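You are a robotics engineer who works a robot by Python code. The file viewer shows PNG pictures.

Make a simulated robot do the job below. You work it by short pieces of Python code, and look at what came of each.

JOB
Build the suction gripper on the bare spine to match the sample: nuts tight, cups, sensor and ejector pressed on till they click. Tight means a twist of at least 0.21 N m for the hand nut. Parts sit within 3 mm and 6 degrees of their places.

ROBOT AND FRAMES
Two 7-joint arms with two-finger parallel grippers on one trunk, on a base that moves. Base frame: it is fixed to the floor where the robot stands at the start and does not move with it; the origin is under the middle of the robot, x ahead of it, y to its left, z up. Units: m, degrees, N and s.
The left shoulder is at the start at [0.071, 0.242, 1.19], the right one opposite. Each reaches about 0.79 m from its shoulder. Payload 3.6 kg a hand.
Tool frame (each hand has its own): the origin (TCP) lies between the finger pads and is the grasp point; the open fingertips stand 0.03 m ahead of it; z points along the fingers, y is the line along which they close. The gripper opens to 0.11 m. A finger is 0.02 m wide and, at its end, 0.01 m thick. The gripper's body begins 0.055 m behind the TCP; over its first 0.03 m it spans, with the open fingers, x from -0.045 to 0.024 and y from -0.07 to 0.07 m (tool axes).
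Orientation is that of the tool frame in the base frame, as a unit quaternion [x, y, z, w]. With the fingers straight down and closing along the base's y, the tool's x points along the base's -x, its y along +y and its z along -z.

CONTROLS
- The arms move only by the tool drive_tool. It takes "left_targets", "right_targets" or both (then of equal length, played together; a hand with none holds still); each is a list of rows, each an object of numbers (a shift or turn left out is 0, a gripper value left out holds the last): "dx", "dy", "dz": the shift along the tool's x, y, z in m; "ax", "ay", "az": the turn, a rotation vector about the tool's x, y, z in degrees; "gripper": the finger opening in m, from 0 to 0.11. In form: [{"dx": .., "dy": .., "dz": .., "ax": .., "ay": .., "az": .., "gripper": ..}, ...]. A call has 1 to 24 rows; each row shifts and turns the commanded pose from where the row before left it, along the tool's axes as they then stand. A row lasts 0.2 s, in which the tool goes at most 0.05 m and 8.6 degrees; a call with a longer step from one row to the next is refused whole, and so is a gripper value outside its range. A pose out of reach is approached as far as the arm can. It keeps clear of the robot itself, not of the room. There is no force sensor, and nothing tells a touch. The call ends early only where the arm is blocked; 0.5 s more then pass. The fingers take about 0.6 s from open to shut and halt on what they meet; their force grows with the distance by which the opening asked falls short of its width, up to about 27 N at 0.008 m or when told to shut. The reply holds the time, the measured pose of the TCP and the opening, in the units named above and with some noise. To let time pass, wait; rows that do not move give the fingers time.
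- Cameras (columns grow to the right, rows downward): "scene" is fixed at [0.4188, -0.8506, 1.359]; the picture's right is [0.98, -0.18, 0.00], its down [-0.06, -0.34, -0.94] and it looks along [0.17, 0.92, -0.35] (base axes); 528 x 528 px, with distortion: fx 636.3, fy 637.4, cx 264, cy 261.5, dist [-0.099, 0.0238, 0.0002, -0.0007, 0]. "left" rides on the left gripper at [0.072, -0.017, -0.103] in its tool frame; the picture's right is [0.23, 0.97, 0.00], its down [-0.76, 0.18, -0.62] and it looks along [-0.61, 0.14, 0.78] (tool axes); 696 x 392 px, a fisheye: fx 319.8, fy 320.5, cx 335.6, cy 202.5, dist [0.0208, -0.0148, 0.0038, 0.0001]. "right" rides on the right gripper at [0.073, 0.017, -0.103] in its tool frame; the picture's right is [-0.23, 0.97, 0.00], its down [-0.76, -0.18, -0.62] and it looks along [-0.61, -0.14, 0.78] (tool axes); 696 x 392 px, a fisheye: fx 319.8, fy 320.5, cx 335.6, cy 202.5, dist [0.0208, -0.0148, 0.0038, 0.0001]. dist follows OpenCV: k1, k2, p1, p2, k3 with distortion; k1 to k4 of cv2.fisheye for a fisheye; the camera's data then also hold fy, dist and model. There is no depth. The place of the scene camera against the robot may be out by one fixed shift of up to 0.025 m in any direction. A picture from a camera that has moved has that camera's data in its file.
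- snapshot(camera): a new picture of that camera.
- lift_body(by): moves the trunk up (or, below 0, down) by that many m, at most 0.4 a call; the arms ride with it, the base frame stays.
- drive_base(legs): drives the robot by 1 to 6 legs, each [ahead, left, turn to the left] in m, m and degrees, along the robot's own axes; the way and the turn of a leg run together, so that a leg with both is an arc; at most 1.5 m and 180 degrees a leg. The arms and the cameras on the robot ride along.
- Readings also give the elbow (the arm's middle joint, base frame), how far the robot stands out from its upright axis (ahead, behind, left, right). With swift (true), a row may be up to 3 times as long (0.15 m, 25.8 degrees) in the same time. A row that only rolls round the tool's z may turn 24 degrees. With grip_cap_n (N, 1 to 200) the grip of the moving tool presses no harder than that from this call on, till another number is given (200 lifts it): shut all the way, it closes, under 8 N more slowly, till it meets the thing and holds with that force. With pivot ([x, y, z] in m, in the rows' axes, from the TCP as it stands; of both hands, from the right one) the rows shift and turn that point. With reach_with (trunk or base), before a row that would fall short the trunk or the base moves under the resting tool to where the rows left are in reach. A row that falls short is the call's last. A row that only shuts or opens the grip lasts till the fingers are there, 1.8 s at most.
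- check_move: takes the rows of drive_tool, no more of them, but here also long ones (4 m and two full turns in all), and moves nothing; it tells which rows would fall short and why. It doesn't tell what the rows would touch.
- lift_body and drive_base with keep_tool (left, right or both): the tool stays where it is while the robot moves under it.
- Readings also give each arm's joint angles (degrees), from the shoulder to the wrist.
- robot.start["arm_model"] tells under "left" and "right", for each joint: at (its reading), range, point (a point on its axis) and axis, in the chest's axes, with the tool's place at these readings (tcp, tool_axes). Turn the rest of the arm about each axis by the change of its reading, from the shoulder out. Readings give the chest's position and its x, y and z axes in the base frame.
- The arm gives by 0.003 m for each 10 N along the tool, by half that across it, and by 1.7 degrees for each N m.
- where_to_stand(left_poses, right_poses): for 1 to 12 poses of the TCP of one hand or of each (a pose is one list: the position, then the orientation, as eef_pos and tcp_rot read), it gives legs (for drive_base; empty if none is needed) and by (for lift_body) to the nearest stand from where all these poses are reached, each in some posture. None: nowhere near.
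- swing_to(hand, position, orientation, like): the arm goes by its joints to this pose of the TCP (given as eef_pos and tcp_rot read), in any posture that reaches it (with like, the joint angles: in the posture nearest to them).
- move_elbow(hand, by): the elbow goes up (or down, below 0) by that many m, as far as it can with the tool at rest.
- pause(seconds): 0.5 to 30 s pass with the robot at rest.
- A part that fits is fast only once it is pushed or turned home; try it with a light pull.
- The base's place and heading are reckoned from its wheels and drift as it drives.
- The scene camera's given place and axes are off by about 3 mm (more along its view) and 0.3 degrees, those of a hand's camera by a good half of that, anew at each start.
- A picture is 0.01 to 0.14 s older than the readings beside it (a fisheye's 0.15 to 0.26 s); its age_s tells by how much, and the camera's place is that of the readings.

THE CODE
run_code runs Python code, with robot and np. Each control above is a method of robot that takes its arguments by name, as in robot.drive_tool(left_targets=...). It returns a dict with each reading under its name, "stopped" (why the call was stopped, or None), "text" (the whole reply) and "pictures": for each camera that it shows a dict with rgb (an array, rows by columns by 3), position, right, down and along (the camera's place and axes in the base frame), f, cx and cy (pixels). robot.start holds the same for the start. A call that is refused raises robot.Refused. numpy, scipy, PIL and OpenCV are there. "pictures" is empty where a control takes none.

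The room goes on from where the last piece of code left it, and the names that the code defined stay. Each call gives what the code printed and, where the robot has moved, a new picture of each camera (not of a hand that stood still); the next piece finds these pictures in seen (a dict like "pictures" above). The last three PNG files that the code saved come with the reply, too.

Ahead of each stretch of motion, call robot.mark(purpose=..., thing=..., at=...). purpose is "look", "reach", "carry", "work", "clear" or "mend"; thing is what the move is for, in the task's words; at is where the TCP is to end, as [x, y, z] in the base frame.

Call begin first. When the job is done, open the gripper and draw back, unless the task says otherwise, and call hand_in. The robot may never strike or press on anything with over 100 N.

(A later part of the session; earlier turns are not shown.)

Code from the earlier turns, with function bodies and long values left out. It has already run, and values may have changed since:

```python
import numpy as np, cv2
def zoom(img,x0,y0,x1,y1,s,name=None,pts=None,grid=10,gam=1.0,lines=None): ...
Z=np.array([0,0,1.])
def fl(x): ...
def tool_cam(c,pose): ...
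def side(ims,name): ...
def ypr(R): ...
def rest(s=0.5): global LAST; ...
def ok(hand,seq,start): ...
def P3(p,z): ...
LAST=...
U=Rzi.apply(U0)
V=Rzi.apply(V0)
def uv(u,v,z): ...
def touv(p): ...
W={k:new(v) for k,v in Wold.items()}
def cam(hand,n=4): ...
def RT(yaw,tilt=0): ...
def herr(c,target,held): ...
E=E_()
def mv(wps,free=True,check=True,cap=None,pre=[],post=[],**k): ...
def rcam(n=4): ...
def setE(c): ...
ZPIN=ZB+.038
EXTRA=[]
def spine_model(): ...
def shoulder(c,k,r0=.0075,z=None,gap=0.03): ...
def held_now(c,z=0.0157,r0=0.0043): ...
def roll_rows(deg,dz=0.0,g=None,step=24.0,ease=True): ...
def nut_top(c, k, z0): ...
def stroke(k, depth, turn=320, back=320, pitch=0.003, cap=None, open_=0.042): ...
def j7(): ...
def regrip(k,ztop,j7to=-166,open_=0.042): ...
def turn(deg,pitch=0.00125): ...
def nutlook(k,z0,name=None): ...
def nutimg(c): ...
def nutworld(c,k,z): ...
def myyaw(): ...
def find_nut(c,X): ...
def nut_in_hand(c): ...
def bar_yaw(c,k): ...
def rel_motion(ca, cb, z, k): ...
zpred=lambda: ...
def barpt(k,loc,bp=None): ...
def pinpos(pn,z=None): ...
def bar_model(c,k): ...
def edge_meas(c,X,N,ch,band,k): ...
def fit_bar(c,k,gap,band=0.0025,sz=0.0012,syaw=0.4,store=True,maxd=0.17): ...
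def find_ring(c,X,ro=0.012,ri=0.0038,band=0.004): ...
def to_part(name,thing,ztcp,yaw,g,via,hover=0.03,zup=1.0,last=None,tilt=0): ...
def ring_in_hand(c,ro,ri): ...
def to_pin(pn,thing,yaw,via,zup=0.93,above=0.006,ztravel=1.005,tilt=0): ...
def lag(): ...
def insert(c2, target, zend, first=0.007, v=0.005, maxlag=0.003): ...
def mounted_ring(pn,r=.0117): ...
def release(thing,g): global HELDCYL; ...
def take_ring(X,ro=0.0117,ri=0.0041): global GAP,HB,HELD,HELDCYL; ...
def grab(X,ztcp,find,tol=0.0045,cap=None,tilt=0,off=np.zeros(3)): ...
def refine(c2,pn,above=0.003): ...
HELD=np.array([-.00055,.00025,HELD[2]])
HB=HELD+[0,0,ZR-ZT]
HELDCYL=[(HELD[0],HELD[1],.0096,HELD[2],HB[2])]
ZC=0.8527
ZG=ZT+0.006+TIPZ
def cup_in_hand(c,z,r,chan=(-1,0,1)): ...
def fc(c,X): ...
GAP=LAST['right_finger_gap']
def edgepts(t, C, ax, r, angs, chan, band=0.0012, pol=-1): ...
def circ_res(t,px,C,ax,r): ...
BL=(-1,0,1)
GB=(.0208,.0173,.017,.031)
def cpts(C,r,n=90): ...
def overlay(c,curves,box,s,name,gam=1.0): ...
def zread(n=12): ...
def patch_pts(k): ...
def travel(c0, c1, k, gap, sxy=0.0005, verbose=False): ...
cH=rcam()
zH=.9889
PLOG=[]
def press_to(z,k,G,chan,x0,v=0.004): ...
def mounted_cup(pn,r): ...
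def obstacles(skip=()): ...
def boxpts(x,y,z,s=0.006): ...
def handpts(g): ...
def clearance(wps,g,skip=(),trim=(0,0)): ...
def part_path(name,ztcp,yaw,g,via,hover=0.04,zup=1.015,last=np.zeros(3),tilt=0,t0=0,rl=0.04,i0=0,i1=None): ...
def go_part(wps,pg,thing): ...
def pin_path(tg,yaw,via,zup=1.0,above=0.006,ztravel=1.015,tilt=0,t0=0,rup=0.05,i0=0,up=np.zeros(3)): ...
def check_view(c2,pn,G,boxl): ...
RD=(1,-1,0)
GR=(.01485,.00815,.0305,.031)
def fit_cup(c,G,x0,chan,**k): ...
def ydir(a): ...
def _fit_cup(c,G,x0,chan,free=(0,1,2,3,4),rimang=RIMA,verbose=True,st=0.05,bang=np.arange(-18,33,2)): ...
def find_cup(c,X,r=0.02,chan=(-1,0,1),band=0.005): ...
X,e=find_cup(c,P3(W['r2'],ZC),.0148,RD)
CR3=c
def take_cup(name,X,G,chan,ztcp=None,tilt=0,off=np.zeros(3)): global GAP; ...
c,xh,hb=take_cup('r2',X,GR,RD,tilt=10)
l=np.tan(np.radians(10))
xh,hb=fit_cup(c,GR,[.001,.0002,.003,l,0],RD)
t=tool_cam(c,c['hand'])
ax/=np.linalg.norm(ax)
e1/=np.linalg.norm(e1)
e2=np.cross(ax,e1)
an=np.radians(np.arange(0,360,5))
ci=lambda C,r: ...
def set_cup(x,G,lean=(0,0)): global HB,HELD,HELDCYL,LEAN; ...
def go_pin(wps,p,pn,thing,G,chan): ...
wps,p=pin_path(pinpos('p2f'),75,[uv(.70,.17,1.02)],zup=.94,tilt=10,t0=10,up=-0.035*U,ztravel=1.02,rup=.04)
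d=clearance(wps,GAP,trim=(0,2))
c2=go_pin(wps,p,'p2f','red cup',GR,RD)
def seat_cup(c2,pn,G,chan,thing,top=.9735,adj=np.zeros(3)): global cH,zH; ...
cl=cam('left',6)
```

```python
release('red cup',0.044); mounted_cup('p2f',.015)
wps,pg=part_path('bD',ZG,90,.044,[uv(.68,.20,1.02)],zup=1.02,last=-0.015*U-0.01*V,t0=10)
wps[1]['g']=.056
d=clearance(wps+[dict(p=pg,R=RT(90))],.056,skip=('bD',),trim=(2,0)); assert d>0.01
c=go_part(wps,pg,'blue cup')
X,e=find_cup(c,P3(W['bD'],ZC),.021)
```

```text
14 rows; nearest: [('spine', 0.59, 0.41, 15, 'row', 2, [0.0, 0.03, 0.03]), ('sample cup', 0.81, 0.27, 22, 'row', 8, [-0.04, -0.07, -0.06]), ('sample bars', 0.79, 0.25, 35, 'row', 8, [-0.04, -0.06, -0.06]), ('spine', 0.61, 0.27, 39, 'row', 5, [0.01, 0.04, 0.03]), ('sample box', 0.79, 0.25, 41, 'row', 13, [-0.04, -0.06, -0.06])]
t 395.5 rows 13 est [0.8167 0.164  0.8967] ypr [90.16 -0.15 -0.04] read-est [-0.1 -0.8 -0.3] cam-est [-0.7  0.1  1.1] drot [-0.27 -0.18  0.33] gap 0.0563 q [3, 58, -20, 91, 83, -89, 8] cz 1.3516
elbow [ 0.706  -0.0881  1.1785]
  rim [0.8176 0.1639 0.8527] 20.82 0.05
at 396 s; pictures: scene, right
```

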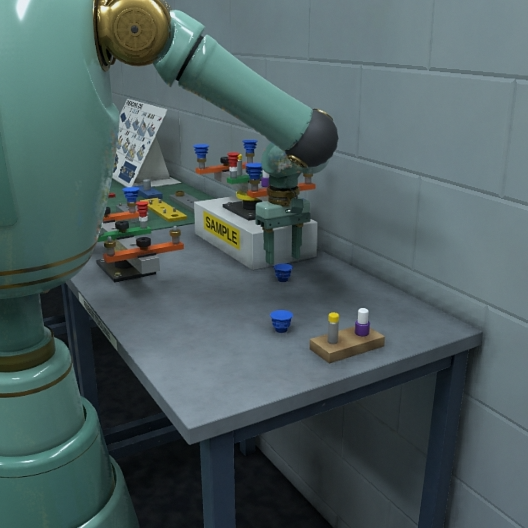

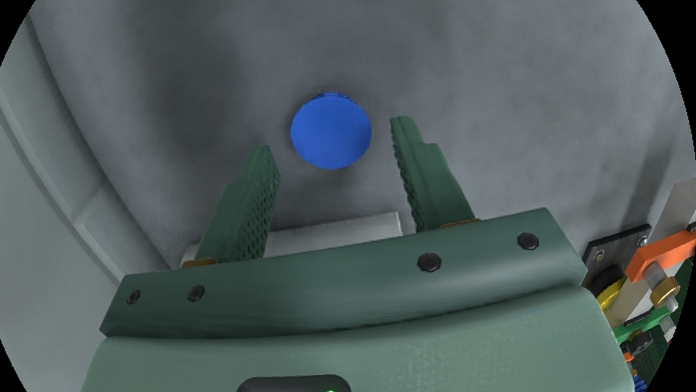

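```python
c,xh,hb=take_cup('bD',X,GB,BL)
set_cup([xh[0],.0003,xh[2]],GB)
wps,p=pin_path(pinpos('p1n'),155,[uv(.66,.17,1.015)],zup=.93,up=-0.01*U-0.005*V)
d=clearance(wps,GAP,trim=(0,2))
print(ok('right',[(w['p'],w['R']) for w in wps]+[(p-[0,0,.024],wps[-1]['R'])],(E.p,E.R)))
```

```text
t 397.1 rows 5 est [0.8176 0.1644 0.8564] ypr [90.24 -0.13 -0.04] read-est [0.5 1.4 1.4] cam-est [-0.7  0.3 -0.5] drot [-0.35 -0.23  0.23] gap 0.0563 q [5, 53, -22, 83, 78, -85, 3] cz 1.3516
  rim [0.8166 0.1604 0.8527] 20.08 0.05
moved by [ 0.1 -3.7  0. ] fit 0.05
t 398.2 rows 1 est [0.8176 0.1644 0.8564] ypr [90.24 -0.13 -0.04] read-est [ 0.2 -1.4  1.4] cam-est [0.6 0.4 0.3] drot [ 0.02 -0.2   0.11] gap 0.0393 q [5, 53, -22, 83, 78, -85, 3] cz 1.3516
cup rim [1.82 0.27 3.7 ] lean [-0.81  0.18] bottom [ 1.39  0.36 34.69] rms 0.087
cup rim [1.82 0.28 3.71] lean [-0.81  0.14] bottom [ 1.39  0.36 34.71] rms 0.086
14 rows; nearest: [('sample cup', 0.81, 0.27, 22, 'row', 4, [-0.04, -0.07, -0.09]), ('spine', 0.47, 0.27, 25, 'row', 11, [-0.01, 0.0, 0.03]), ('sample bars', 0.79, 0.25, 26, 'row', 4, [-0.04, -0.07, -0.06]), ('sample box', 0.79, 0.25, 41, 'row', 0, [-0.04, -0.07, -0.06]), ('spine', 0.61, 0.27, 45, 'row', 8, [-0.01, -0.03, 0.03])]
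ok
at 398 s; pictures: scene, right
```

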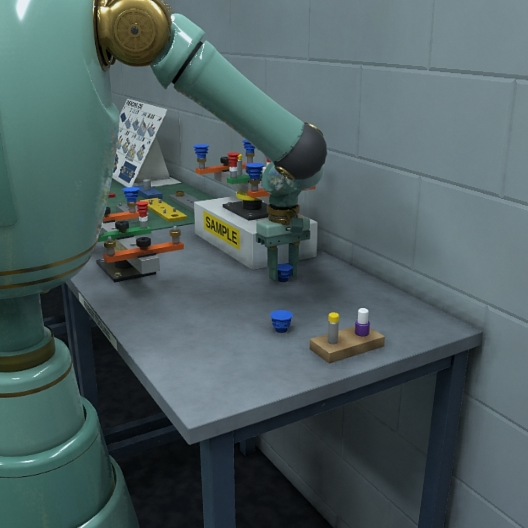

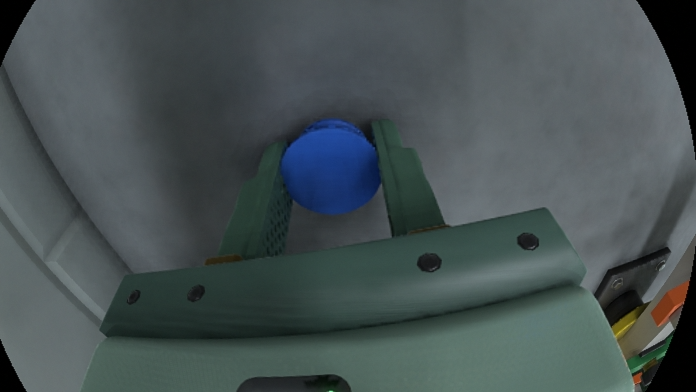

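```python
c2=go_pin(wps,p,'p1n','blue cup',GB,BL)
fit_cup(c2,GB,np.r_[HELD,0,0],BL)
check_view(c2,'p1n',GB,None)
```

```text
t 401.5 rows 14 est [0.4654 0.2682 0.9926] ypr [155.08   0.04  -0.08] read-est [-0.1 -0.3  0.5] cam-est [ 0.9 -0.2  0.1] drot [0.2  0.06 0.19] gap 0.0393 q [30, 32, -64, 130, 95, -139, 36] cz 1.3519
elbow [0.6607 0.0644 1.1111]
fix u,v,z,yaw [ 0.47  0.26  0.35 -0.12] sd [0.15 0.24 0.37] bar [0.12 0.06 0.19] rms 0.14 {'hE': (40, 0.03), 'e-10.29': (32, 0.06), 'e-10.23': (3, -0.08), 'e10.29': (30, 0.05), 'side': (46, -0.09), 'end-1': (3, -0.08)}
held - target (u,v,z) mm [ 1.1  -0.2   6.92] yaw 154.97
cup rim [1.86 0.36 3.71] lean [-1.02 -0.49] bottom [ 1.31  0.09 34.7 ] rms 0.131
cup rim [1.99 0.4  3.29] lean [-0.31 -0.35] bottom [ 1.83  0.21 34.29] rms 0.127
at 402 s; pictures: scene, right, a.png
```

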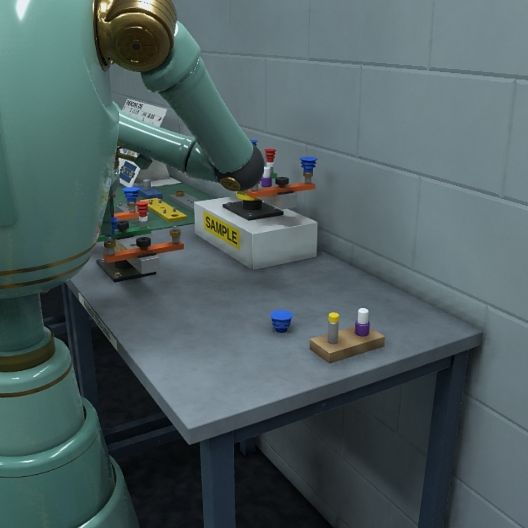

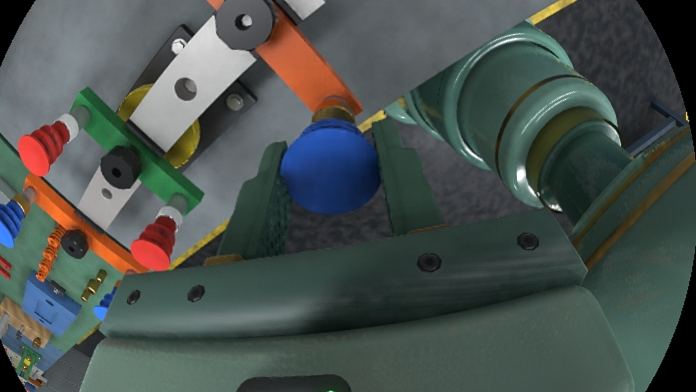

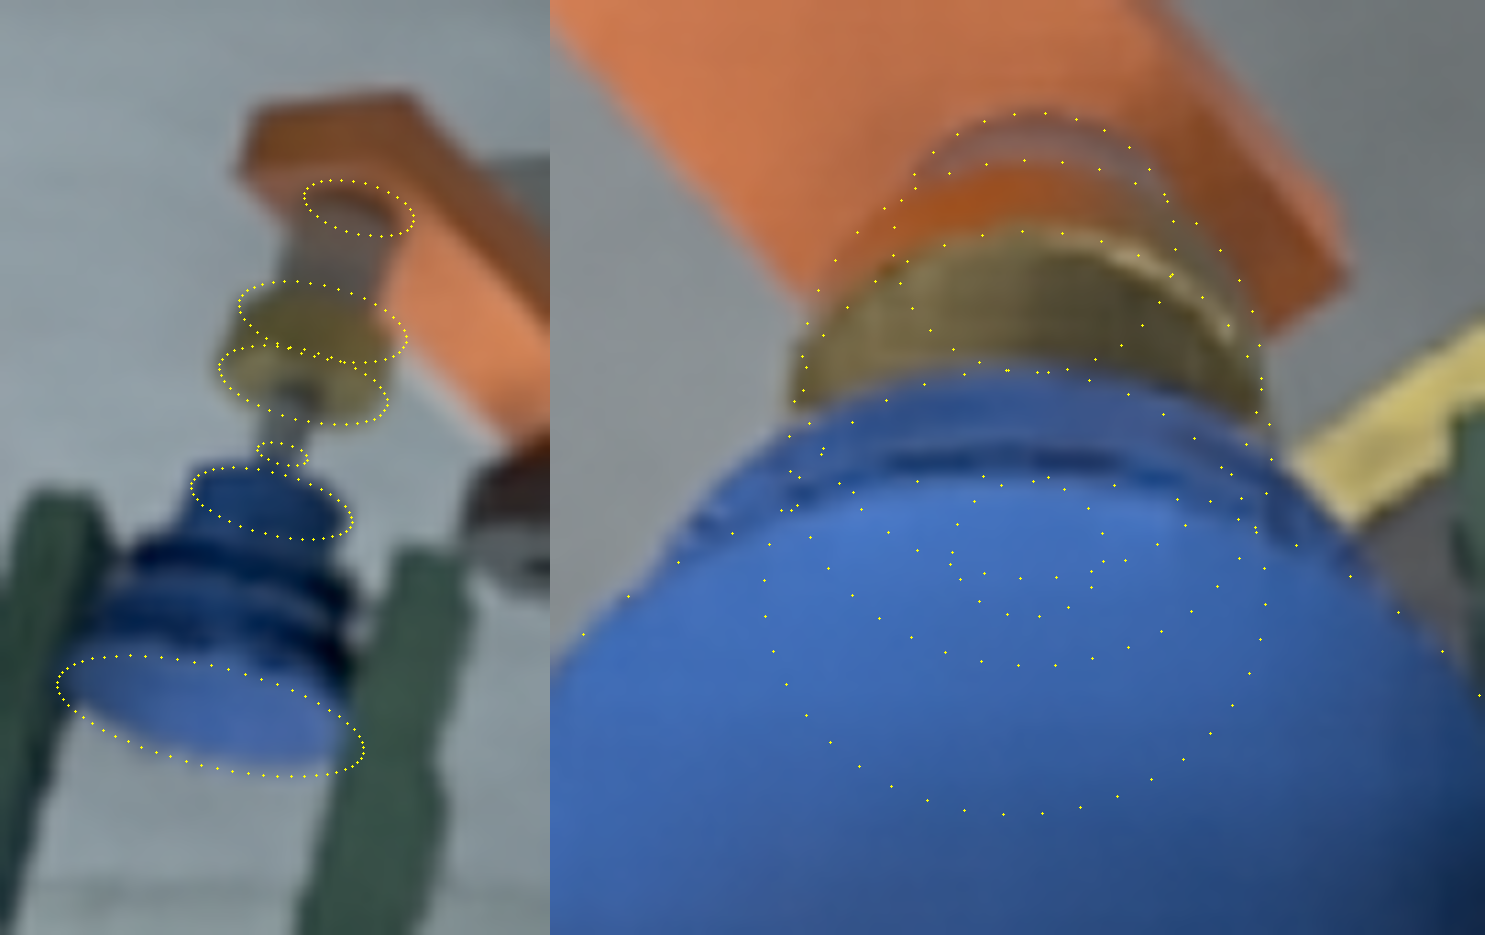

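```python
set_cup([.0019,.00035,.0034],GB,(-.003,-.002))
seat_cup(c2,'p1n',GB,BL,'blue cup',adj=0.0003*ydir(155)-0.0007*Z)
cl=cam('left',6); zoom(cl['rgb'],190,20,290,140,7,'a.png')
```

```text
t 403.0 rows 4 est [0.4648 0.2686 0.9807] ypr [154.97  -0.     0.  ] read-est [0.8 0.1 2.1] cam-est [-0.3  0.4  0.8] drot [0.12 0.01 0.11] gap 0.0393 q [28, 32, -63, 129, 91, -138, 33] cz 1.3519
cup rim [1.93 0.35 3.4 ] lean [-0.03 -0.18] bottom [ 1.91  0.25 34.4 ] rms 0.195
entry give 1.4 read 1.4 [ 0.5 -0.4  1.4]
t 404.4 rows 3 est [0.4648 0.2686 0.9709] ypr [154.97  -0.     0.  ] read-est [ 1.6 -0.7  6.6] cam-est [-0.2 -0.7  5.8] drot [ 0.31 -0.    0.16] gap 0.0393 q [28, 32, -63, 128, 90, -137, 32] cz 1.3524
>> cmd 0.9709 true 0.9786 give 7.7 mm (read 6.2) | xy [ 0.7 -0.6] | rim z 3.18 lean [ 0.4 -0.1] | top 0.9754 gap 0.0393
t 405.7 rows 3 est [0.4648 0.2686 0.9813] ypr [154.97  -0.     0.  ] read-est [ 0.  -1.3  1.2] cam-est [0.9 0.6 0. ] drot [ 0.09 -0.16  0.19] gap 0.0393 q [29, 32, -64, 129, 91, -137, 34] cz 1.3513
>> cmd 0.9813 true 0.9824 give 1.1 mm (read 0.8) | xy [ 0.4 -0.4] | rim z 3.03 lean [ 0.6 -0. ] | top 0.9793 gap 0.0393
CAME UP
at 406 s; pictures: scene, right, a.png
```

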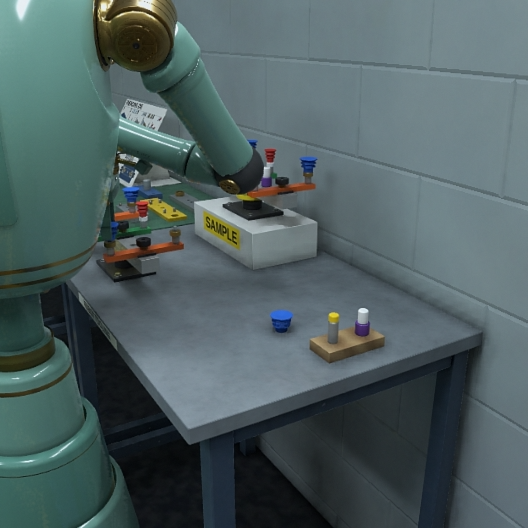

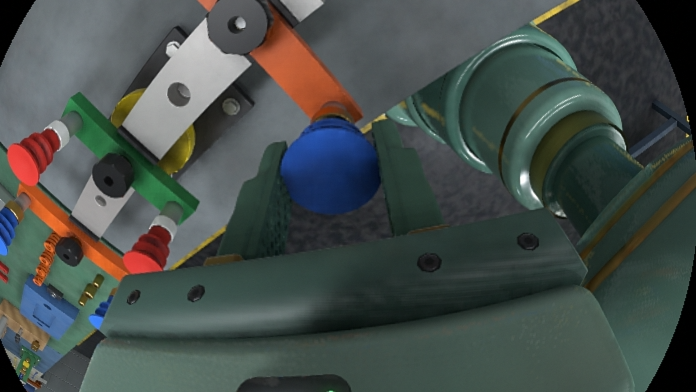

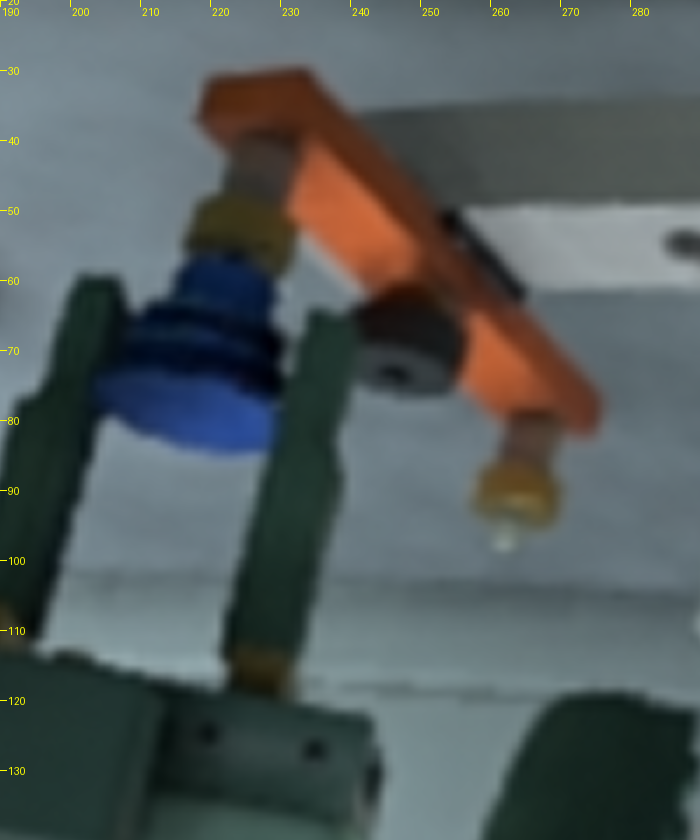

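```python
R=E.R; p=pinpos('p1n')-R.apply(HB); x0=np.r_[HELD,LEAN]
robot.mark(purpose='mend',thing='blue cup',at=fl(P3(p,.977)))
mv([dict(p=P3(E.p,p[2]+.006),R=R,v=0.008)],free=False); rest()
c=rcam(4); tv,cm=travel(cH,c,'s1',GAP); print('clear',np.round(tv,1),np.round(cm,1),lag()*1e3); fit_cup(c,GB,x0,BL)
c2=fit_bar(c,'s1',GAP); herr(c2,pinpos('p1n'),HB)
check_view(c2,'p1n',GB,None)
```

```text
t 406.9 rows 2 est [0.4648 0.2686 0.9917] ypr [154.97  -0.     0.  ] read-est [-2.1 -0.9  0.6] cam-est [-0.7 -0.3  1. ] drot [0.11 0.13 0.1 ] gap 0.0393 q [30, 32, -64, 130, 95, -140, 37] cz 1.3514
clear [-1.1 -0.   0.6] [-0.8  0.3 -0.5] 0.5832346883757333
cup rim [2.01 0.35 3.2 ] lean [ 1.07 -0.19] bottom [ 2.59  0.24 34.19] rms 0.104
fix u,v,z,yaw [-0.08 -0.36  1.72 -0.02] sd [0.15 0.24 0.37] bar [0.13 0.11 0.16] rms 0.13 {'hE': (40, 0.03), 'e-10.29': (32, 0.03), 'e-10.23': (3, -0.08), 'e10.29': (30, 0.04), 'side': (47, -0.09), 'end-1': (3, -0.02)}
held - target (u,v,z) mm [-0.09 -0.44  7.72] yaw 154.95
at 407 s; pictures: scene, right, a.png
```

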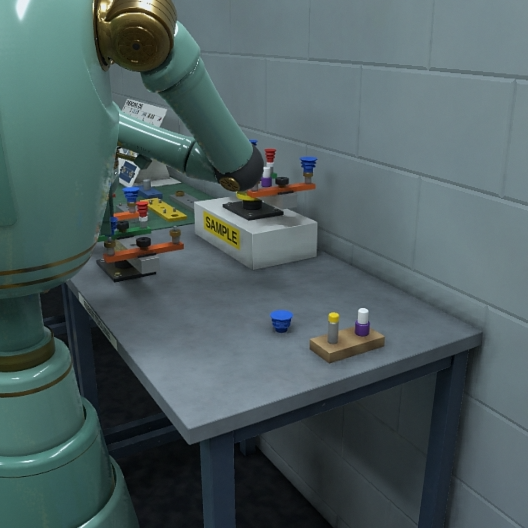

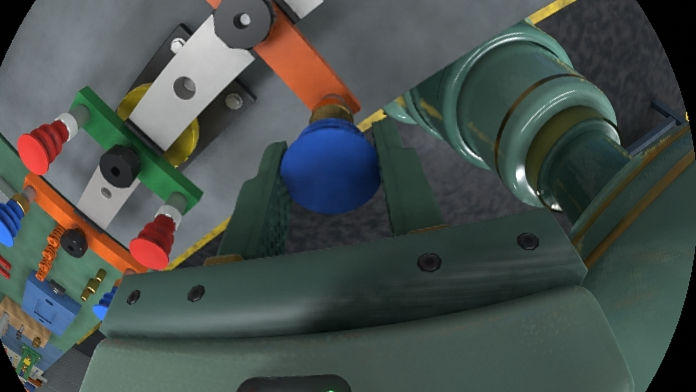

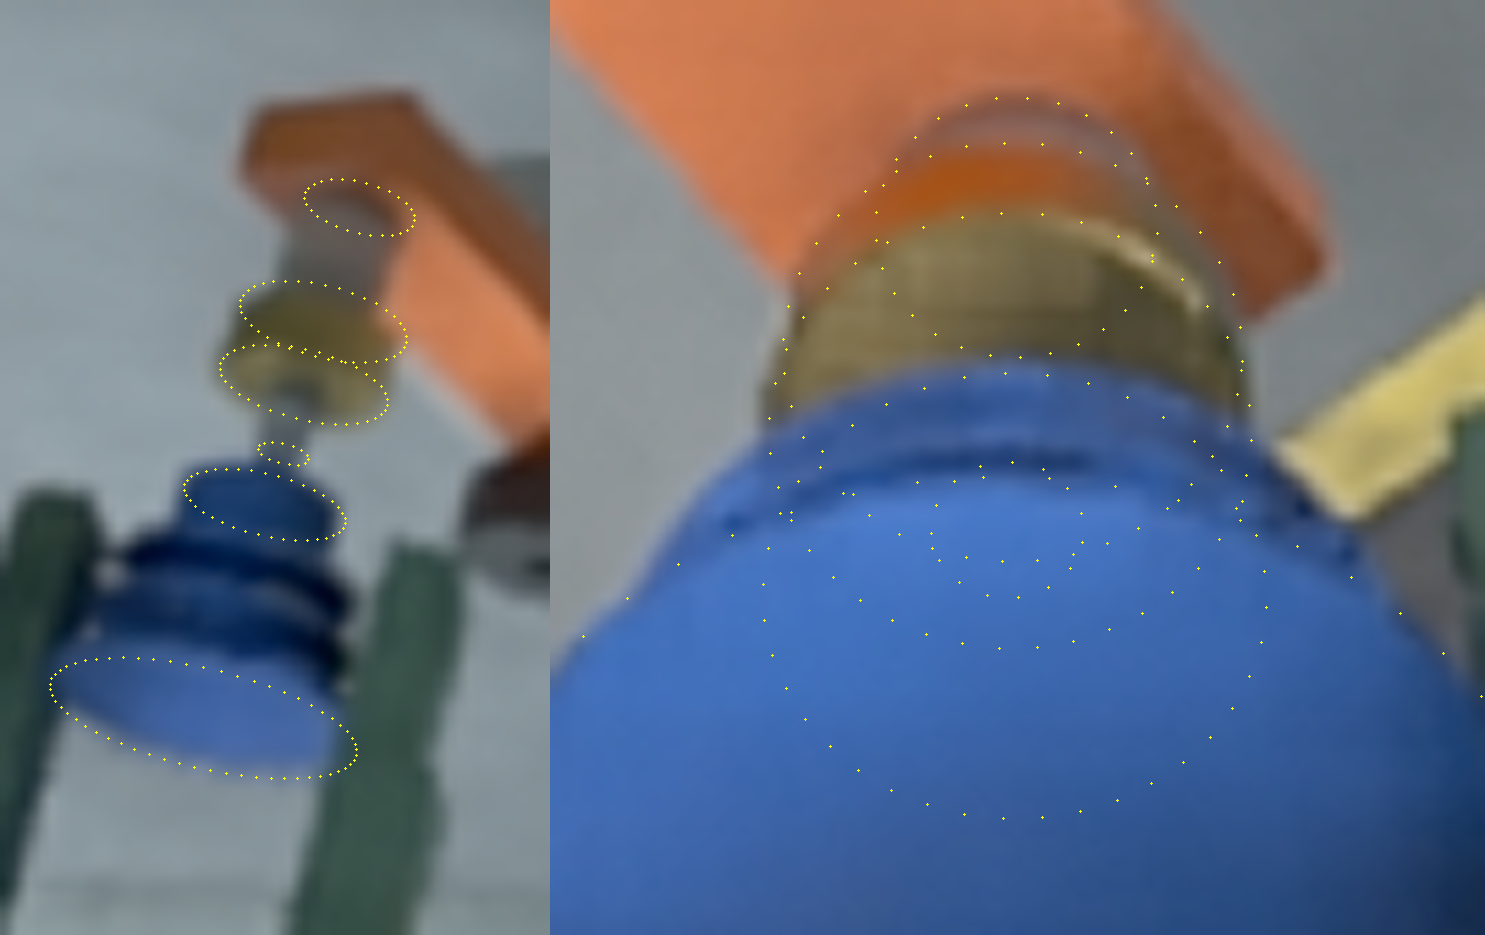

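```python
def seat_cup(c2,pn,G,chan,thing,top=.9735,adj=np.zeros(3),push=.007):
    global cH,zH
    setE(c2); E.p=E.p+adj; cH=rcam(4); zH=E.p[2]; k='s'+pn[1]
    R=RT(myyaw(),round(ypr(E.R)[1]/5)*5); o=R.apply(HB); p=pinpos(pn)-o; x0=np.r_[HELD,LEAN]
    xa,hba=fit_cup(cH,G,x0,chan,free=(0,1,3,4),verbose=False)
    mv([dict(p=p+[0,0,.003],R=R,r=0.001,v=0.004),dict(p=p-[0,0,.005],R=R,v=0.004)],free=False); rest()
    c=rcam(3); tv,cm=travel(cH,c,k,GAP); give=(tv[2]-cm[2]); x,hb=fit_cup(c,G,x0,chan,free=(0,1,3,4)); print('entry give',round(give,1),'read',round(lag()*1e3,1),np.round(tv-cm,1))
    if give>2.2 or np.linalg.norm(x[:2]-xa[:2])>0.0015 or np.abs(x[3:]-xa[3:]).max()>np.radians(4): raise RuntimeError('did not enter')
    zs=top-R.apply(HELD)[2]
    robot.mark(purpose='work',thing=thing,at=fl(P3(p,zs)))
    zt,x,c=press_to(zs-push,k,G,chan,x0)
    zt2,x,c=press_to(zt+.0027-max(0,min(give,1.0))*1e-3*0.5,k,G,chan,x0)
    print('HOLDS' if zt2-zt<0.001 else 'CAME UP')
set_cup([.002,.00035,.0032],GB,(.005,-.002))
seat_cup(c2,'p1n',GB,BL,'blue cup',adj=-0.001*Z,push=.008)
cl=cam('left',6); zoom(cl['rgb'],190,20,290,140,7,'a.png')
```

```text
t 408.6 rows 4 est [0.4645 0.2689 0.9805] ypr [154.95  -0.     0.  ] read-est [ 0.  -0.2  0.7] cam-est [ 0.9 -0.8 -0.4] drot [-0.02  0.02  0.03] gap 0.0393 q [28, 31, -63, 128, 91, -138, 33] cz 1.3513
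cup rim [2.04 0.41 3.2 ] lean [ 1.46 -0.41] bottom [ 2.83  0.19 34.19] rms 0.161
entry give 0.2 read 0.3 [ 0.4 -0.5  0.2]
t 410.0 rows 4 est [0.4645 0.2689 0.9687] ypr [154.95  -0.     0.  ] read-est [ 0.  -1.6  9.4] cam-est [ 0.7 -1.5  8.4] drot [0.27 0.11 0.19] gap 0.0393 q [27, 31, -63, 128, 90, -137, 32] cz 1.3513
>> cmd 0.9687 true 0.9780 give 9.3 mm (read 8.9) | xy [ 0.9 -0.7] | rim z 3.09 lean [ 1.  -0.2] | top 0.9749 gap 0.0393
t 411.7 rows 4 est [0.4645 0.2689 0.9806] ypr [154.95  -0.     0.  ] read-est [ 0.  -1.9  0. ] cam-est [ 0.2 -0.7 -1. ] drot [ 0.1  -0.12  0.1 ] gap 0.0393 q [28, 32, -63, 128, 91, -137, 33] cz 1.3518
>> cmd 0.9806 true 0.9800 give -0.6 mm (read -0.4) | xy [ 0.9 -0.6] | rim z 2.84 lean [ 0.9 -0.1] | top 0.9772 gap 0.0393
CAME UP
at 412 s; pictures: scene, right, a.png
```

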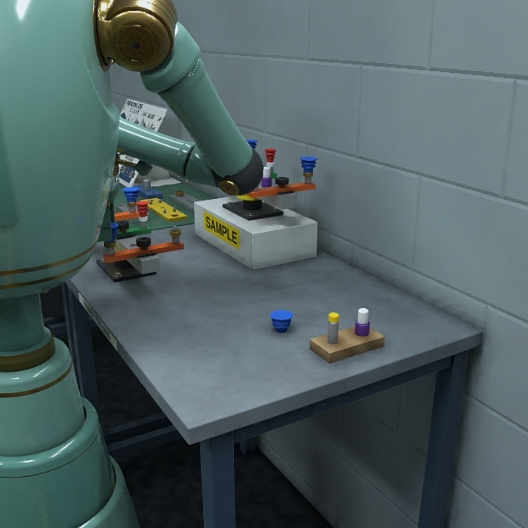

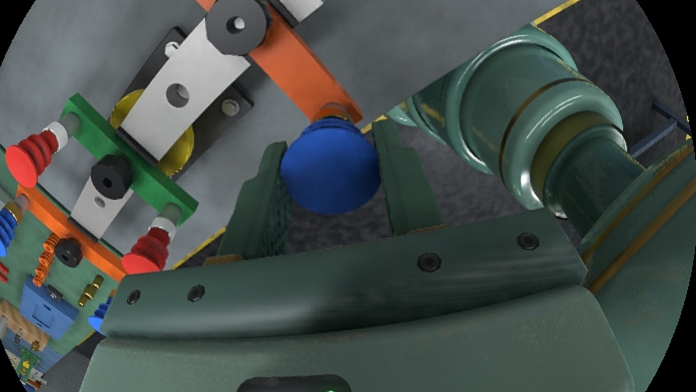

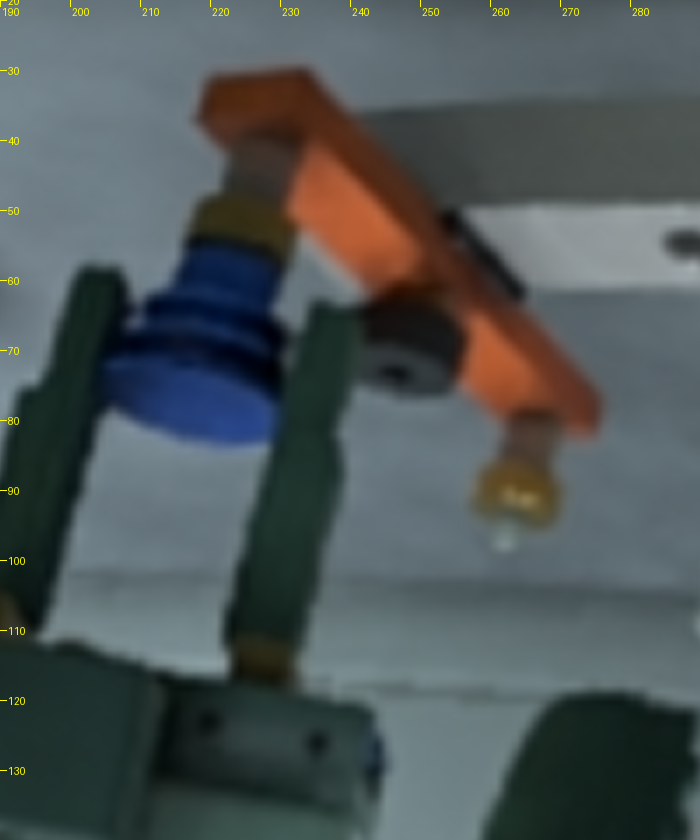

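```python
set_cup([.002,.00035,.0031],GB,(np.tan(np.radians(1.5)),0))
R=RT(155,1.5); p=pinpos('p1n')-R.apply(HB)-0.0006*ydir(155)
robot.mark(purpose='mend',thing='blue cup',at=fl(P3(p,.977)))
mv([dict(p=P3(E.p,p[2]+.004),R=E.R,r=0.002,v=0.008),dict(p=p+[0,0,.011],R=R,v=0.008)],free=False); rest()
c=rcam(6); fit_cup(c,GB,np.r_[HELD,LEAN],BL)
c2=fit_bar(c,'s1',GAP); herr(c2,pinpos('p1n'),HB); print(ypr(E.R))
check_view(c2,'p1n',GB,None)
```

```text
t 413.1 rows 3 est [0.4653 0.2686 0.9965] ypr [155.    1.5   0. ] read-est [ 2.  -0.7 -0.1] cam-est [ 2.1 -0.3  0.2] drot [-0.15 -0.06  0.06] gap 0.0393 q [30, 32, -62, 131, 95, -139, 35] cz 1.3519
cup rim [2.05 0.45 3.23] lean [ 0.06 -0.34] bottom [ 2.08  0.26 34.23] rms 0.109
fix u,v,z,yaw [ 1.32 -0.85  0.46 -0.03] sd [0.15 0.24 0.38] bar [0.21 0.03 0.16] rms 0.15 {'hE': (40, 0.04), 'e-10.29': (32, 0.05), 'e-10.23': (2, -0.05), 'e10.29': (32, 0.03), 'side': (47, -0.14), 'end-1': (3, -0.12)}
held - target (u,v,z) mm [ 1.77 -1.02 11.46] yaw 154.97
[173.14254773   1.5          0.        ]
at 414 s; pictures: scene, right, a.png
```

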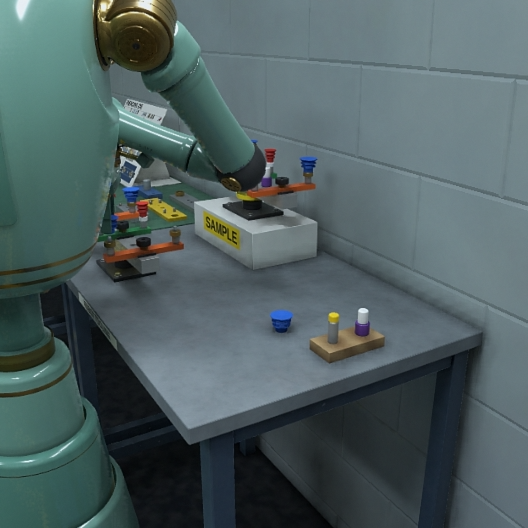

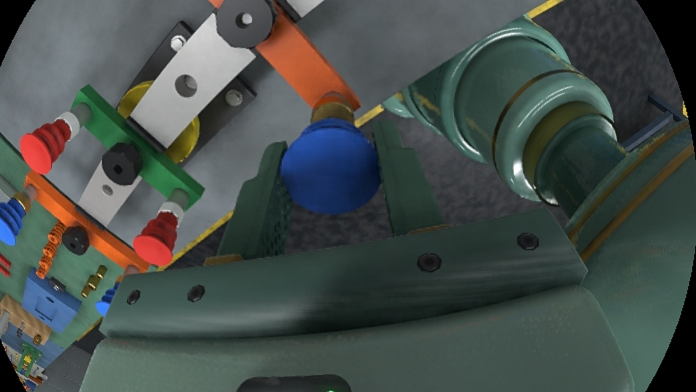

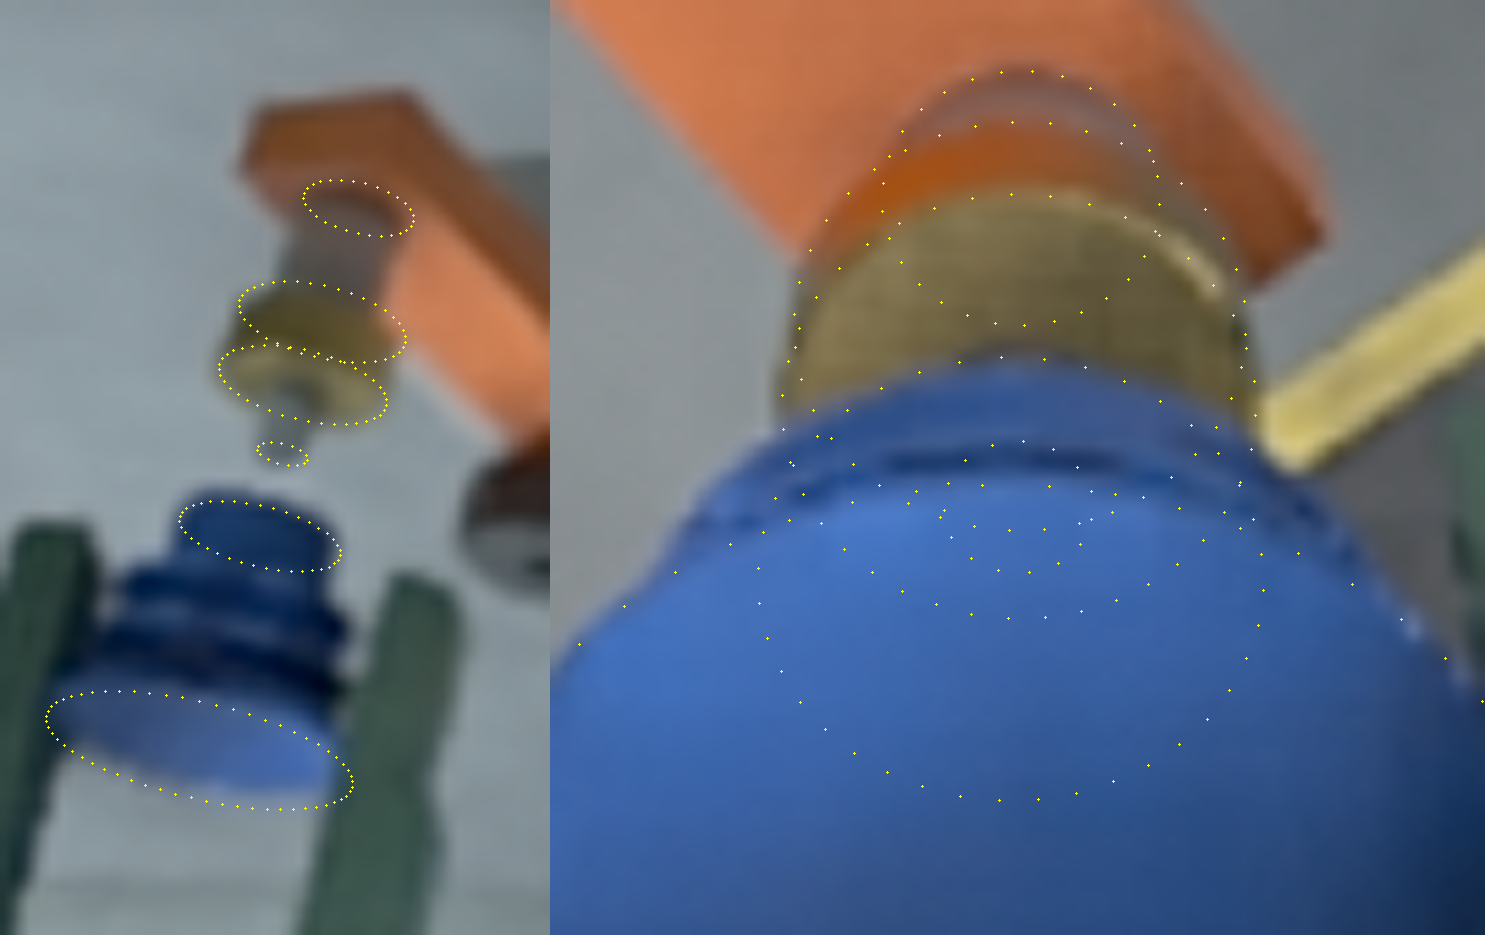

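```python
print(len(PLOG),[round(float(p_[0]),4) for p_ in PLOG])
INFO=[('p3n',GB,BL,[.0006,.0004,.001,0,0],.0391)]*5+[('p3f',GB,BL,[.0002,.0005,.0018,0,0],.0388)]*2+[('p2n',GR,RD,[.00107,.0001,.0031,0,0],.0274)]*2+[('p2f',GR,RD,[.0007,.0003,.0031,.176,0],.0273)]*2+[('p1n',GB,BL,[.002,.00035,.0032,0,0],.0393)]*4
sv=(HELD.copy(),HB.copy(),list(HELDCYL),LEAN.copy(),list(EXTRA))
import io,contextlib
for (cmd,zt,x,c),(pn,G,ch,x0,gp) in zip(PLOG,INFO):
    set_cup(x0[:3],G,x0[3:])
    with contextlib.redirect_stdout(io.StringIO()):
        cf=fit_bar(c,'s'+pn[1],gp,store=False,sz=.006)
    x,hb=fit_cup(c,G,x0,ch,free=(0,1,3,4),verbose=False)
    p,R=cf['hand']; top=p+R.apply(x[:3])-pinpos(pn); bot=p+R.apply(hb)-pinpos(pn); yw=ypr(R)[0]-np.degrees(np.arctan2(U[1],U[0])); a=ydir(yw); b=ydir(yw+90)
    print(pn,'cmd %.4f'%cmd,'top: along %.2f across %.2f z %.4f'%(top@a*1e3,top@b*1e3,top[2]+ZPIN),'| bottom: along %.2f across %.2f'%(bot@a*1e3,bot@b*1e3))
HELD,HB,HELDCYL,LEAN,EXTRA=sv
```

```text
15 [0.9755, 0.972, 0.9695, 0.967, 0.9772, 0.9692, 0.9787, 0.9704, 0.9792, 0.9707, 0.9794, 0.9709, 0.9813, 0.9687, 0.9806]
p3n cmd 0.9755 top: along -1.10 across 0.39 z 0.9783 | bottom: along -1.18 across -0.08
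p3n cmd 0.9720 top: along -1.14 across 0.39 z 0.9764 | bottom: along -1.69 across 0.34
p3n cmd 0.9695 top: along -1.06 across 0.31 z 0.9762 | bottom: along -1.59 across 0.33
p3n cmd 0.9670 top: along -1.14 across 0.43 z 0.9761 | bottom: along -1.70 across 0.44
p3n cmd 0.9772 top: along -1.18 across 0.34 z 0.9763 | bottom: along -1.66 across 0.36
p3f cmd 0.9692 top: along -1.09 across 0.86 z 0.9752 | bottom: along -1.15 across 0.20
p3f cmd 0.9787 top: along -1.24 across 1.07 z 0.9746 | bottom: along -1.25 across 0.42
p2n cmd 0.9704 top: along -0.78 across 0.22 z 0.9746 | bottom: along -1.14 across 0.67
p2n cmd 0.9792 top: along -0.55 across 0.17 z 0.9744 | bottom: along -1.32 across 0.55
p2f cmd 0.9707 top: along -2.15 across 0.02 z 0.9743 | bottom: along -1.81 across 0.22
p2f cmd 0.9794 top: along -2.73 across 0.07 z 0.9743 | bottom: along -2.36 across -0.03
p1n cmd 0.9709 top: along -1.20 across 0.30 z 0.9755 | bottom: along -1.39 across 0.21
p1n cmd 0.9813 top: along -0.87 across 0.18 z 0.9794 | bottom: along -1.08 across 0.14
p1n cmd 0.9687 top: along -1.44 across 1.56 z 0.9750 | bottom: along -1.89 across 1.45
p1n cmd 0.9806 top: along -0.83 across 0.22 z 0.9775 | bottom: along -1.02 across 0.14
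at 414 s; pictures: none, as the robot has not moved
```

```python
def bias(yaw): return 0.0012*ydir(yaw)-0.0003*ydir(yaw+90)-0.001*Z
def enter_press(c2,pn,G,chan,thing,tilt=0,top=.9735,push=.007):
    global cH,zH
    setE(c2); E.p=E.p+bias(myyaw()); cH=rcam(4); zH=E.p[2]; k='s'+pn[1]
    R=RT(myyaw(),tilt); o=R.apply(HB); p=pinpos(pn)-o; x0=np.r_[HELD,LEAN]
    xa,hba=fit_cup(cH,G,x0,chan,free=(0,1,3,4),verbose=False)
    mv([dict(p=p+[0,0,.003],R=R,r=0.001,v=0.005),dict(p=p-[0,0,.005],R=R,v=0.004)],free=False); rest()
    c=rcam(3); tv,cm=travel(cH,c,k,GAP); give=(tv[2]-cm[2]); x,hb=fit_cup(c,G,x0,chan,free=(0,1,3,4)); print('entry give',round(give,1),'read',round(lag()*1e3,1),np.round(tv-cm,1))
    if give>2.2 or np.linalg.norm(x[:2]-xa[:2])>0.0015 or np.abs(x[3:]-xa[3:]).max()>np.radians(4): raise RuntimeError('did not enter')
    zs=top-R.apply(HELD)[2]
    robot.mark(purpose='work',thing=thing,at=fl(P3(p,zs)))
    return press_to(zs-push,k,G,chan,x0)[0]
def pull(zt,pn,G,chan,d=.0027):
    zt2,x,c=press_to(zt+d,'s'+pn[1],G,chan,np.r_[HELD,LEAN]); print('HOLDS' if zt2-zt<0.001 else 'CAME UP')
set_cup([.00203,.0004,.0032],GB,(np.tan(np.radians(.7)),0))
zt=enter_press(c2,'p1n',GB,BL,'blue cup',tilt=.7,push=.007)
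cl=cam('left',8); CLP=cl; side([zoom(cl['rgb'],195,25,245,90,11,gam=.6),zoom(cl['rgb'],398,28,448,98,10,gam=.6)],'a.png')
```

```text
t 414.8 rows 4 est [0.4648 0.2688 0.9805] ypr [154.97   0.7    0.  ] read-est [-0.6 -1.6 -0.9] cam-est [ 0.9 -0.  -0.6] drot [0.19 0.08 0.08] gap 0.0393 q [27, 32, -62, 129, 90, -137, 32] cz 1.3519
cup rim [2.17 0.53 3.2 ] lean [ 1.31 -0.69] bottom [ 2.88  0.15 34.19] rms 0.188
entry give 0.8 read -0.9 [-0.6  0.2  0.8]
t 416.2 rows 3 est [0.4648 0.2688 0.9697] ypr [154.97   0.7    0.  ] read-est [ 1.1 -1.5  8.2] cam-est [ 0.8 -1.1  6.7] drot [0.42 0.23 0.14] gap 0.0393 q [26, 32, -62, 128, 89, -136, 30] cz 1.3526
>> cmd 0.9697 true 0.9793 give 9.6 mm (read 7.4) | xy [-0.2 -0.2] | rim z 3.02 lean [ 1.4 -0.1] | top 0.9763 gap 0.0393
at 417 s; pictures: scene, right, a.png
```

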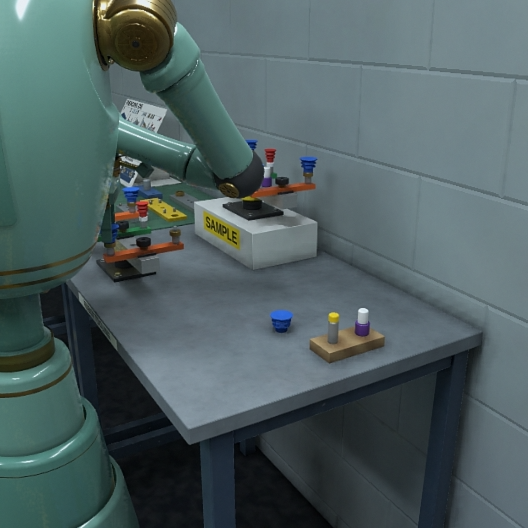

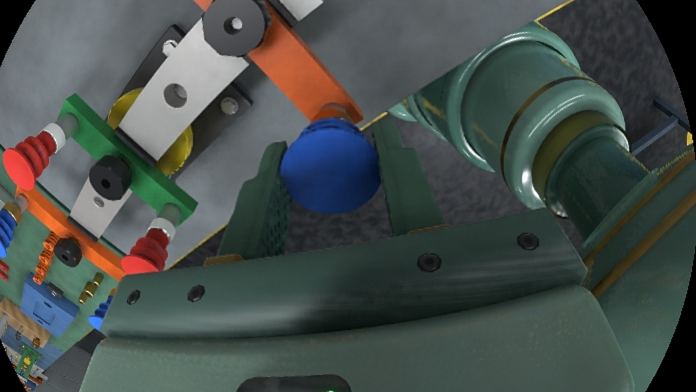

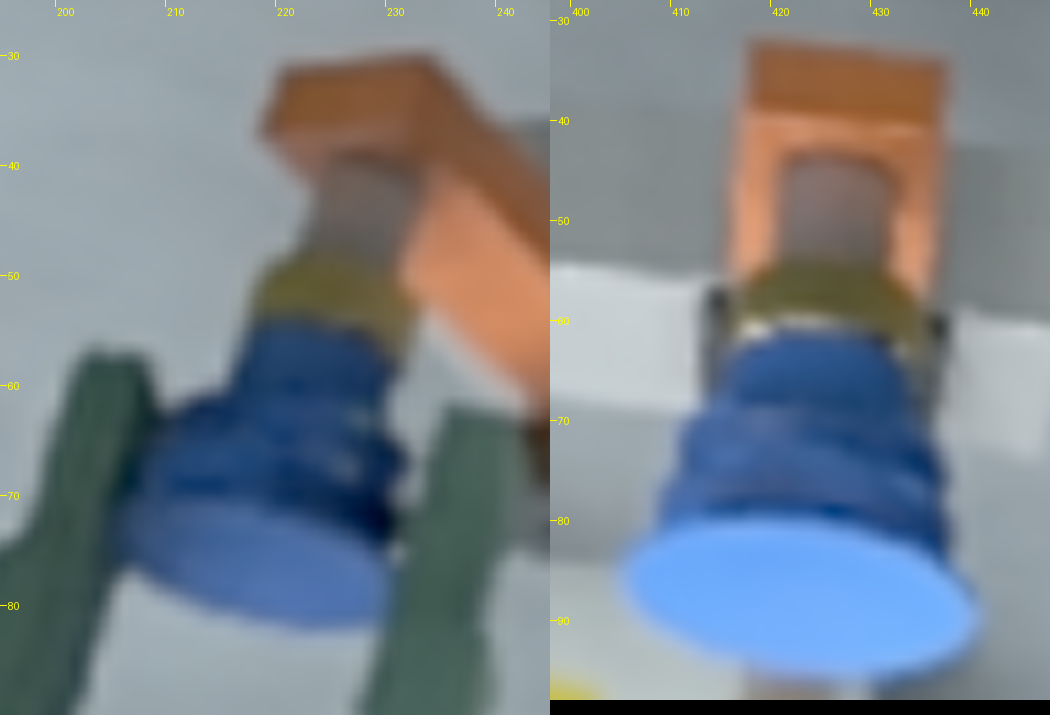

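```python
zt2,x,c=press_to(.9803,'s1',GB,BL,np.r_[HELD,LEAN]); print('rise',(zt2-zt)*1e3)
cl=cam('left',8); side([zoom(CLP['rgb'],195,25,245,90,11,gam=.6),zoom(cl['rgb'],195,25,245,90,11,gam=.6)],'a.png')
```

```text
t 417.6 rows 3 est [0.4648 0.2688 0.9803] ypr [154.97   0.7    0.  ] read-est [-0.  -0.1 -0.3] cam-est [ 1.  -0.3  0.3] drot [0.15 0.04 0.17] gap 0.0393 q [27, 32, -62, 129, 90, -136, 32] cz 1.3524
>> cmd 0.9803 true 0.9826 give 2.3 mm (read 0.2) | xy [-0.4  0. ] | rim z 2.87 lean [ 1.4 -0.3] | top 0.9797 gap 0.0393
rise 3.2718499455812733
at 418 s; pictures: scene, right, a.png
```

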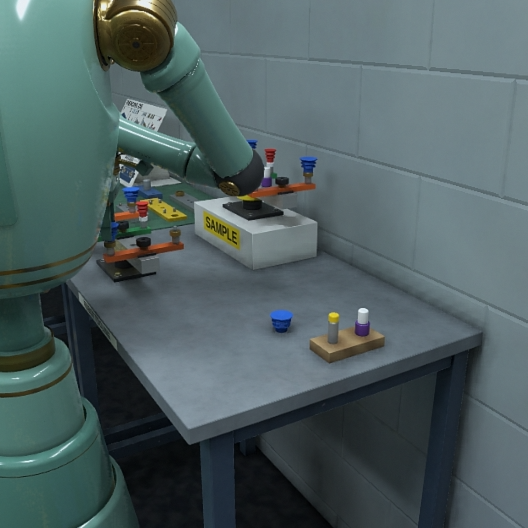

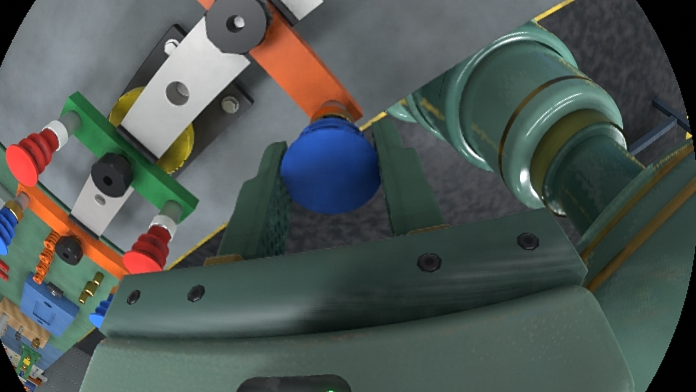

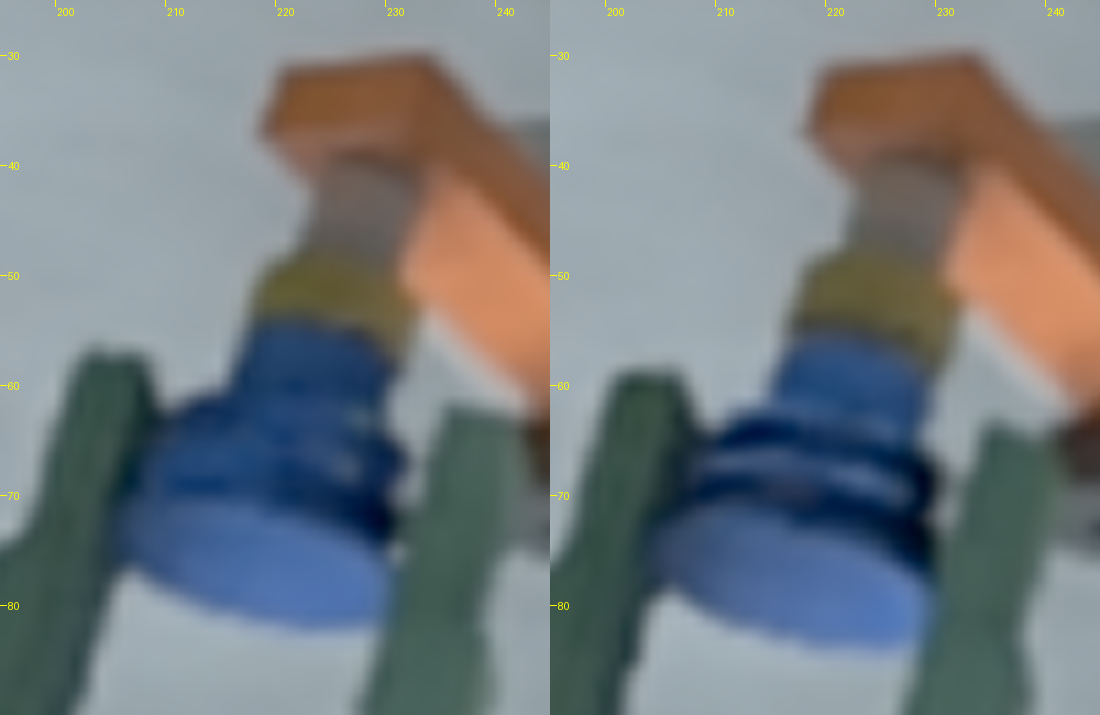

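```python
def lshift(a,b,box=(290,15,455,125)):
    x0,y0,x1,y1=box; g=lambda c:cv2.GaussianBlur(np.log(c['rgb'].astype(np.float32).mean(2)+10)[y0:y1,x0:x1],(0,0),1.0)
    M=np.eye(2,3,dtype=np.float32); cc,M=cv2.findTransformECC(g(a),g(b),M,cv2.MOTION_TRANSLATION,(3,100,1e-6),None,1); return np.round(M[:,2],3),round(cc,4)
print(lshift(cl,CLP)); cl2=cam('left',8); print(lshift(cl,cl2))
```

```text
(array([0.489, 0.144], dtype=float32), 0.9115)
(array([-0.001,  0.001], dtype=float32), 1.0)
at 418 s; pictures: none, as the robot has not moved
```

```python
R=E.R; p=pinpos('p1n')-R.apply(HB); x0=np.r_[HELD,LEAN]; P0_=E.p.copy()
robot.mark(purpose='mend',thing='blue cup',at=fl(P3(P0_,.977)))
mv([dict(p=P3(P0_,p[2]+.009),R=R,v=0.008)],free=False,post=[dict(dz=0.)])
mv([dict(p=P3(P0_,.9805),R=R,v=0.005)],free=False); rest()
cH=rcam(4); zH=E.p[2]; CL0=cam('left',6); print('entry read',lag()*1e3); fit_cup(cH,GB,x0,BL,free=(0,1,3,4))
robot.mark(purpose='work',thing='blue cup',at=fl(P3(P0_,.977)))
zt,x,c=press_to(.9700,'s1',GB,BL,x0); print(lshift(CL0,cam('left',6)))
z1,x,c=press_to(zt+.001,'s1',GB,BL,x0); print('rise',(z1-zt)*1e3,lshift(CL0,cam('left',6)))
```

```text
t 419.0 rows 4 est [0.4648 0.2688 0.9945] ypr [154.97   0.7    0.  ] read-est [-1.5 -2.1  1.5] cam-est [-1.3 -1.1 -0.1] drot [0.32 0.27 0.14] gap 0.0393 q [30, 32, -63, 131, 95, -140, 36] cz 1.3511
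t 420.2 rows 4 est [0.4648 0.2688 0.9805] ypr [154.97   0.7    0.  ] read-est [ 0.4 -0.8  0.9] cam-est [-0.8  0.   0.4] drot [0.16 0.07 0.19] gap 0.0393 q [27, 32, -62, 129, 91, -137, 32] cz 1.3512
entry read 0.6053013938150942
cup rim [2.16 0.48 3.2 ] lean [ 2.28 -0.59] bottom [ 3.39  0.16 34.17] rms 0.2
t 421.5 rows 3 est [0.4648 0.2688 0.97  ] ypr [154.97   0.7    0.  ] read-est [ 0.9 -0.6  7.6] cam-est [ 0.1 -0.2  7.4] drot [0.34 0.29 0.19] gap 0.0393 q [26, 32, -62, 128, 89, -136, 30] cz 1.3517
>> cmd 0.9700 true 0.9769 give 6.9 mm (read 7.5) | xy [ 0.3 -0.4] | rim z 2.83 lean [ 2.5 -0.2] | top 0.9741 gap 0.0393
(array([0.317, 0.089], dtype=float32), 0.9483)
t 422.8 rows 3 est [0.4648 0.2688 0.9779] ypr [154.97   0.7    0.  ] read-est [ 1.  -0.5 -0.3] cam-est [ 0.7 -0.6 -0.9] drot [0.29 0.15 0.17] gap 0.0393 q [26, 31, -61, 128, 89, -137, 31] cz 1.3516
>> cmd 0.9779 true 0.9769 give -1.0 mm (read -0.6) | xy [ 0.5 -0.5] | rim z 2.92 lean [ 2.3 -0.3] | top 0.9740 gap 0.0393
rise 0.005487033902129568 (array([ 0.111, -0.135], dtype=float32), 0.9883)
at 423 s; pictures: scene, right
```

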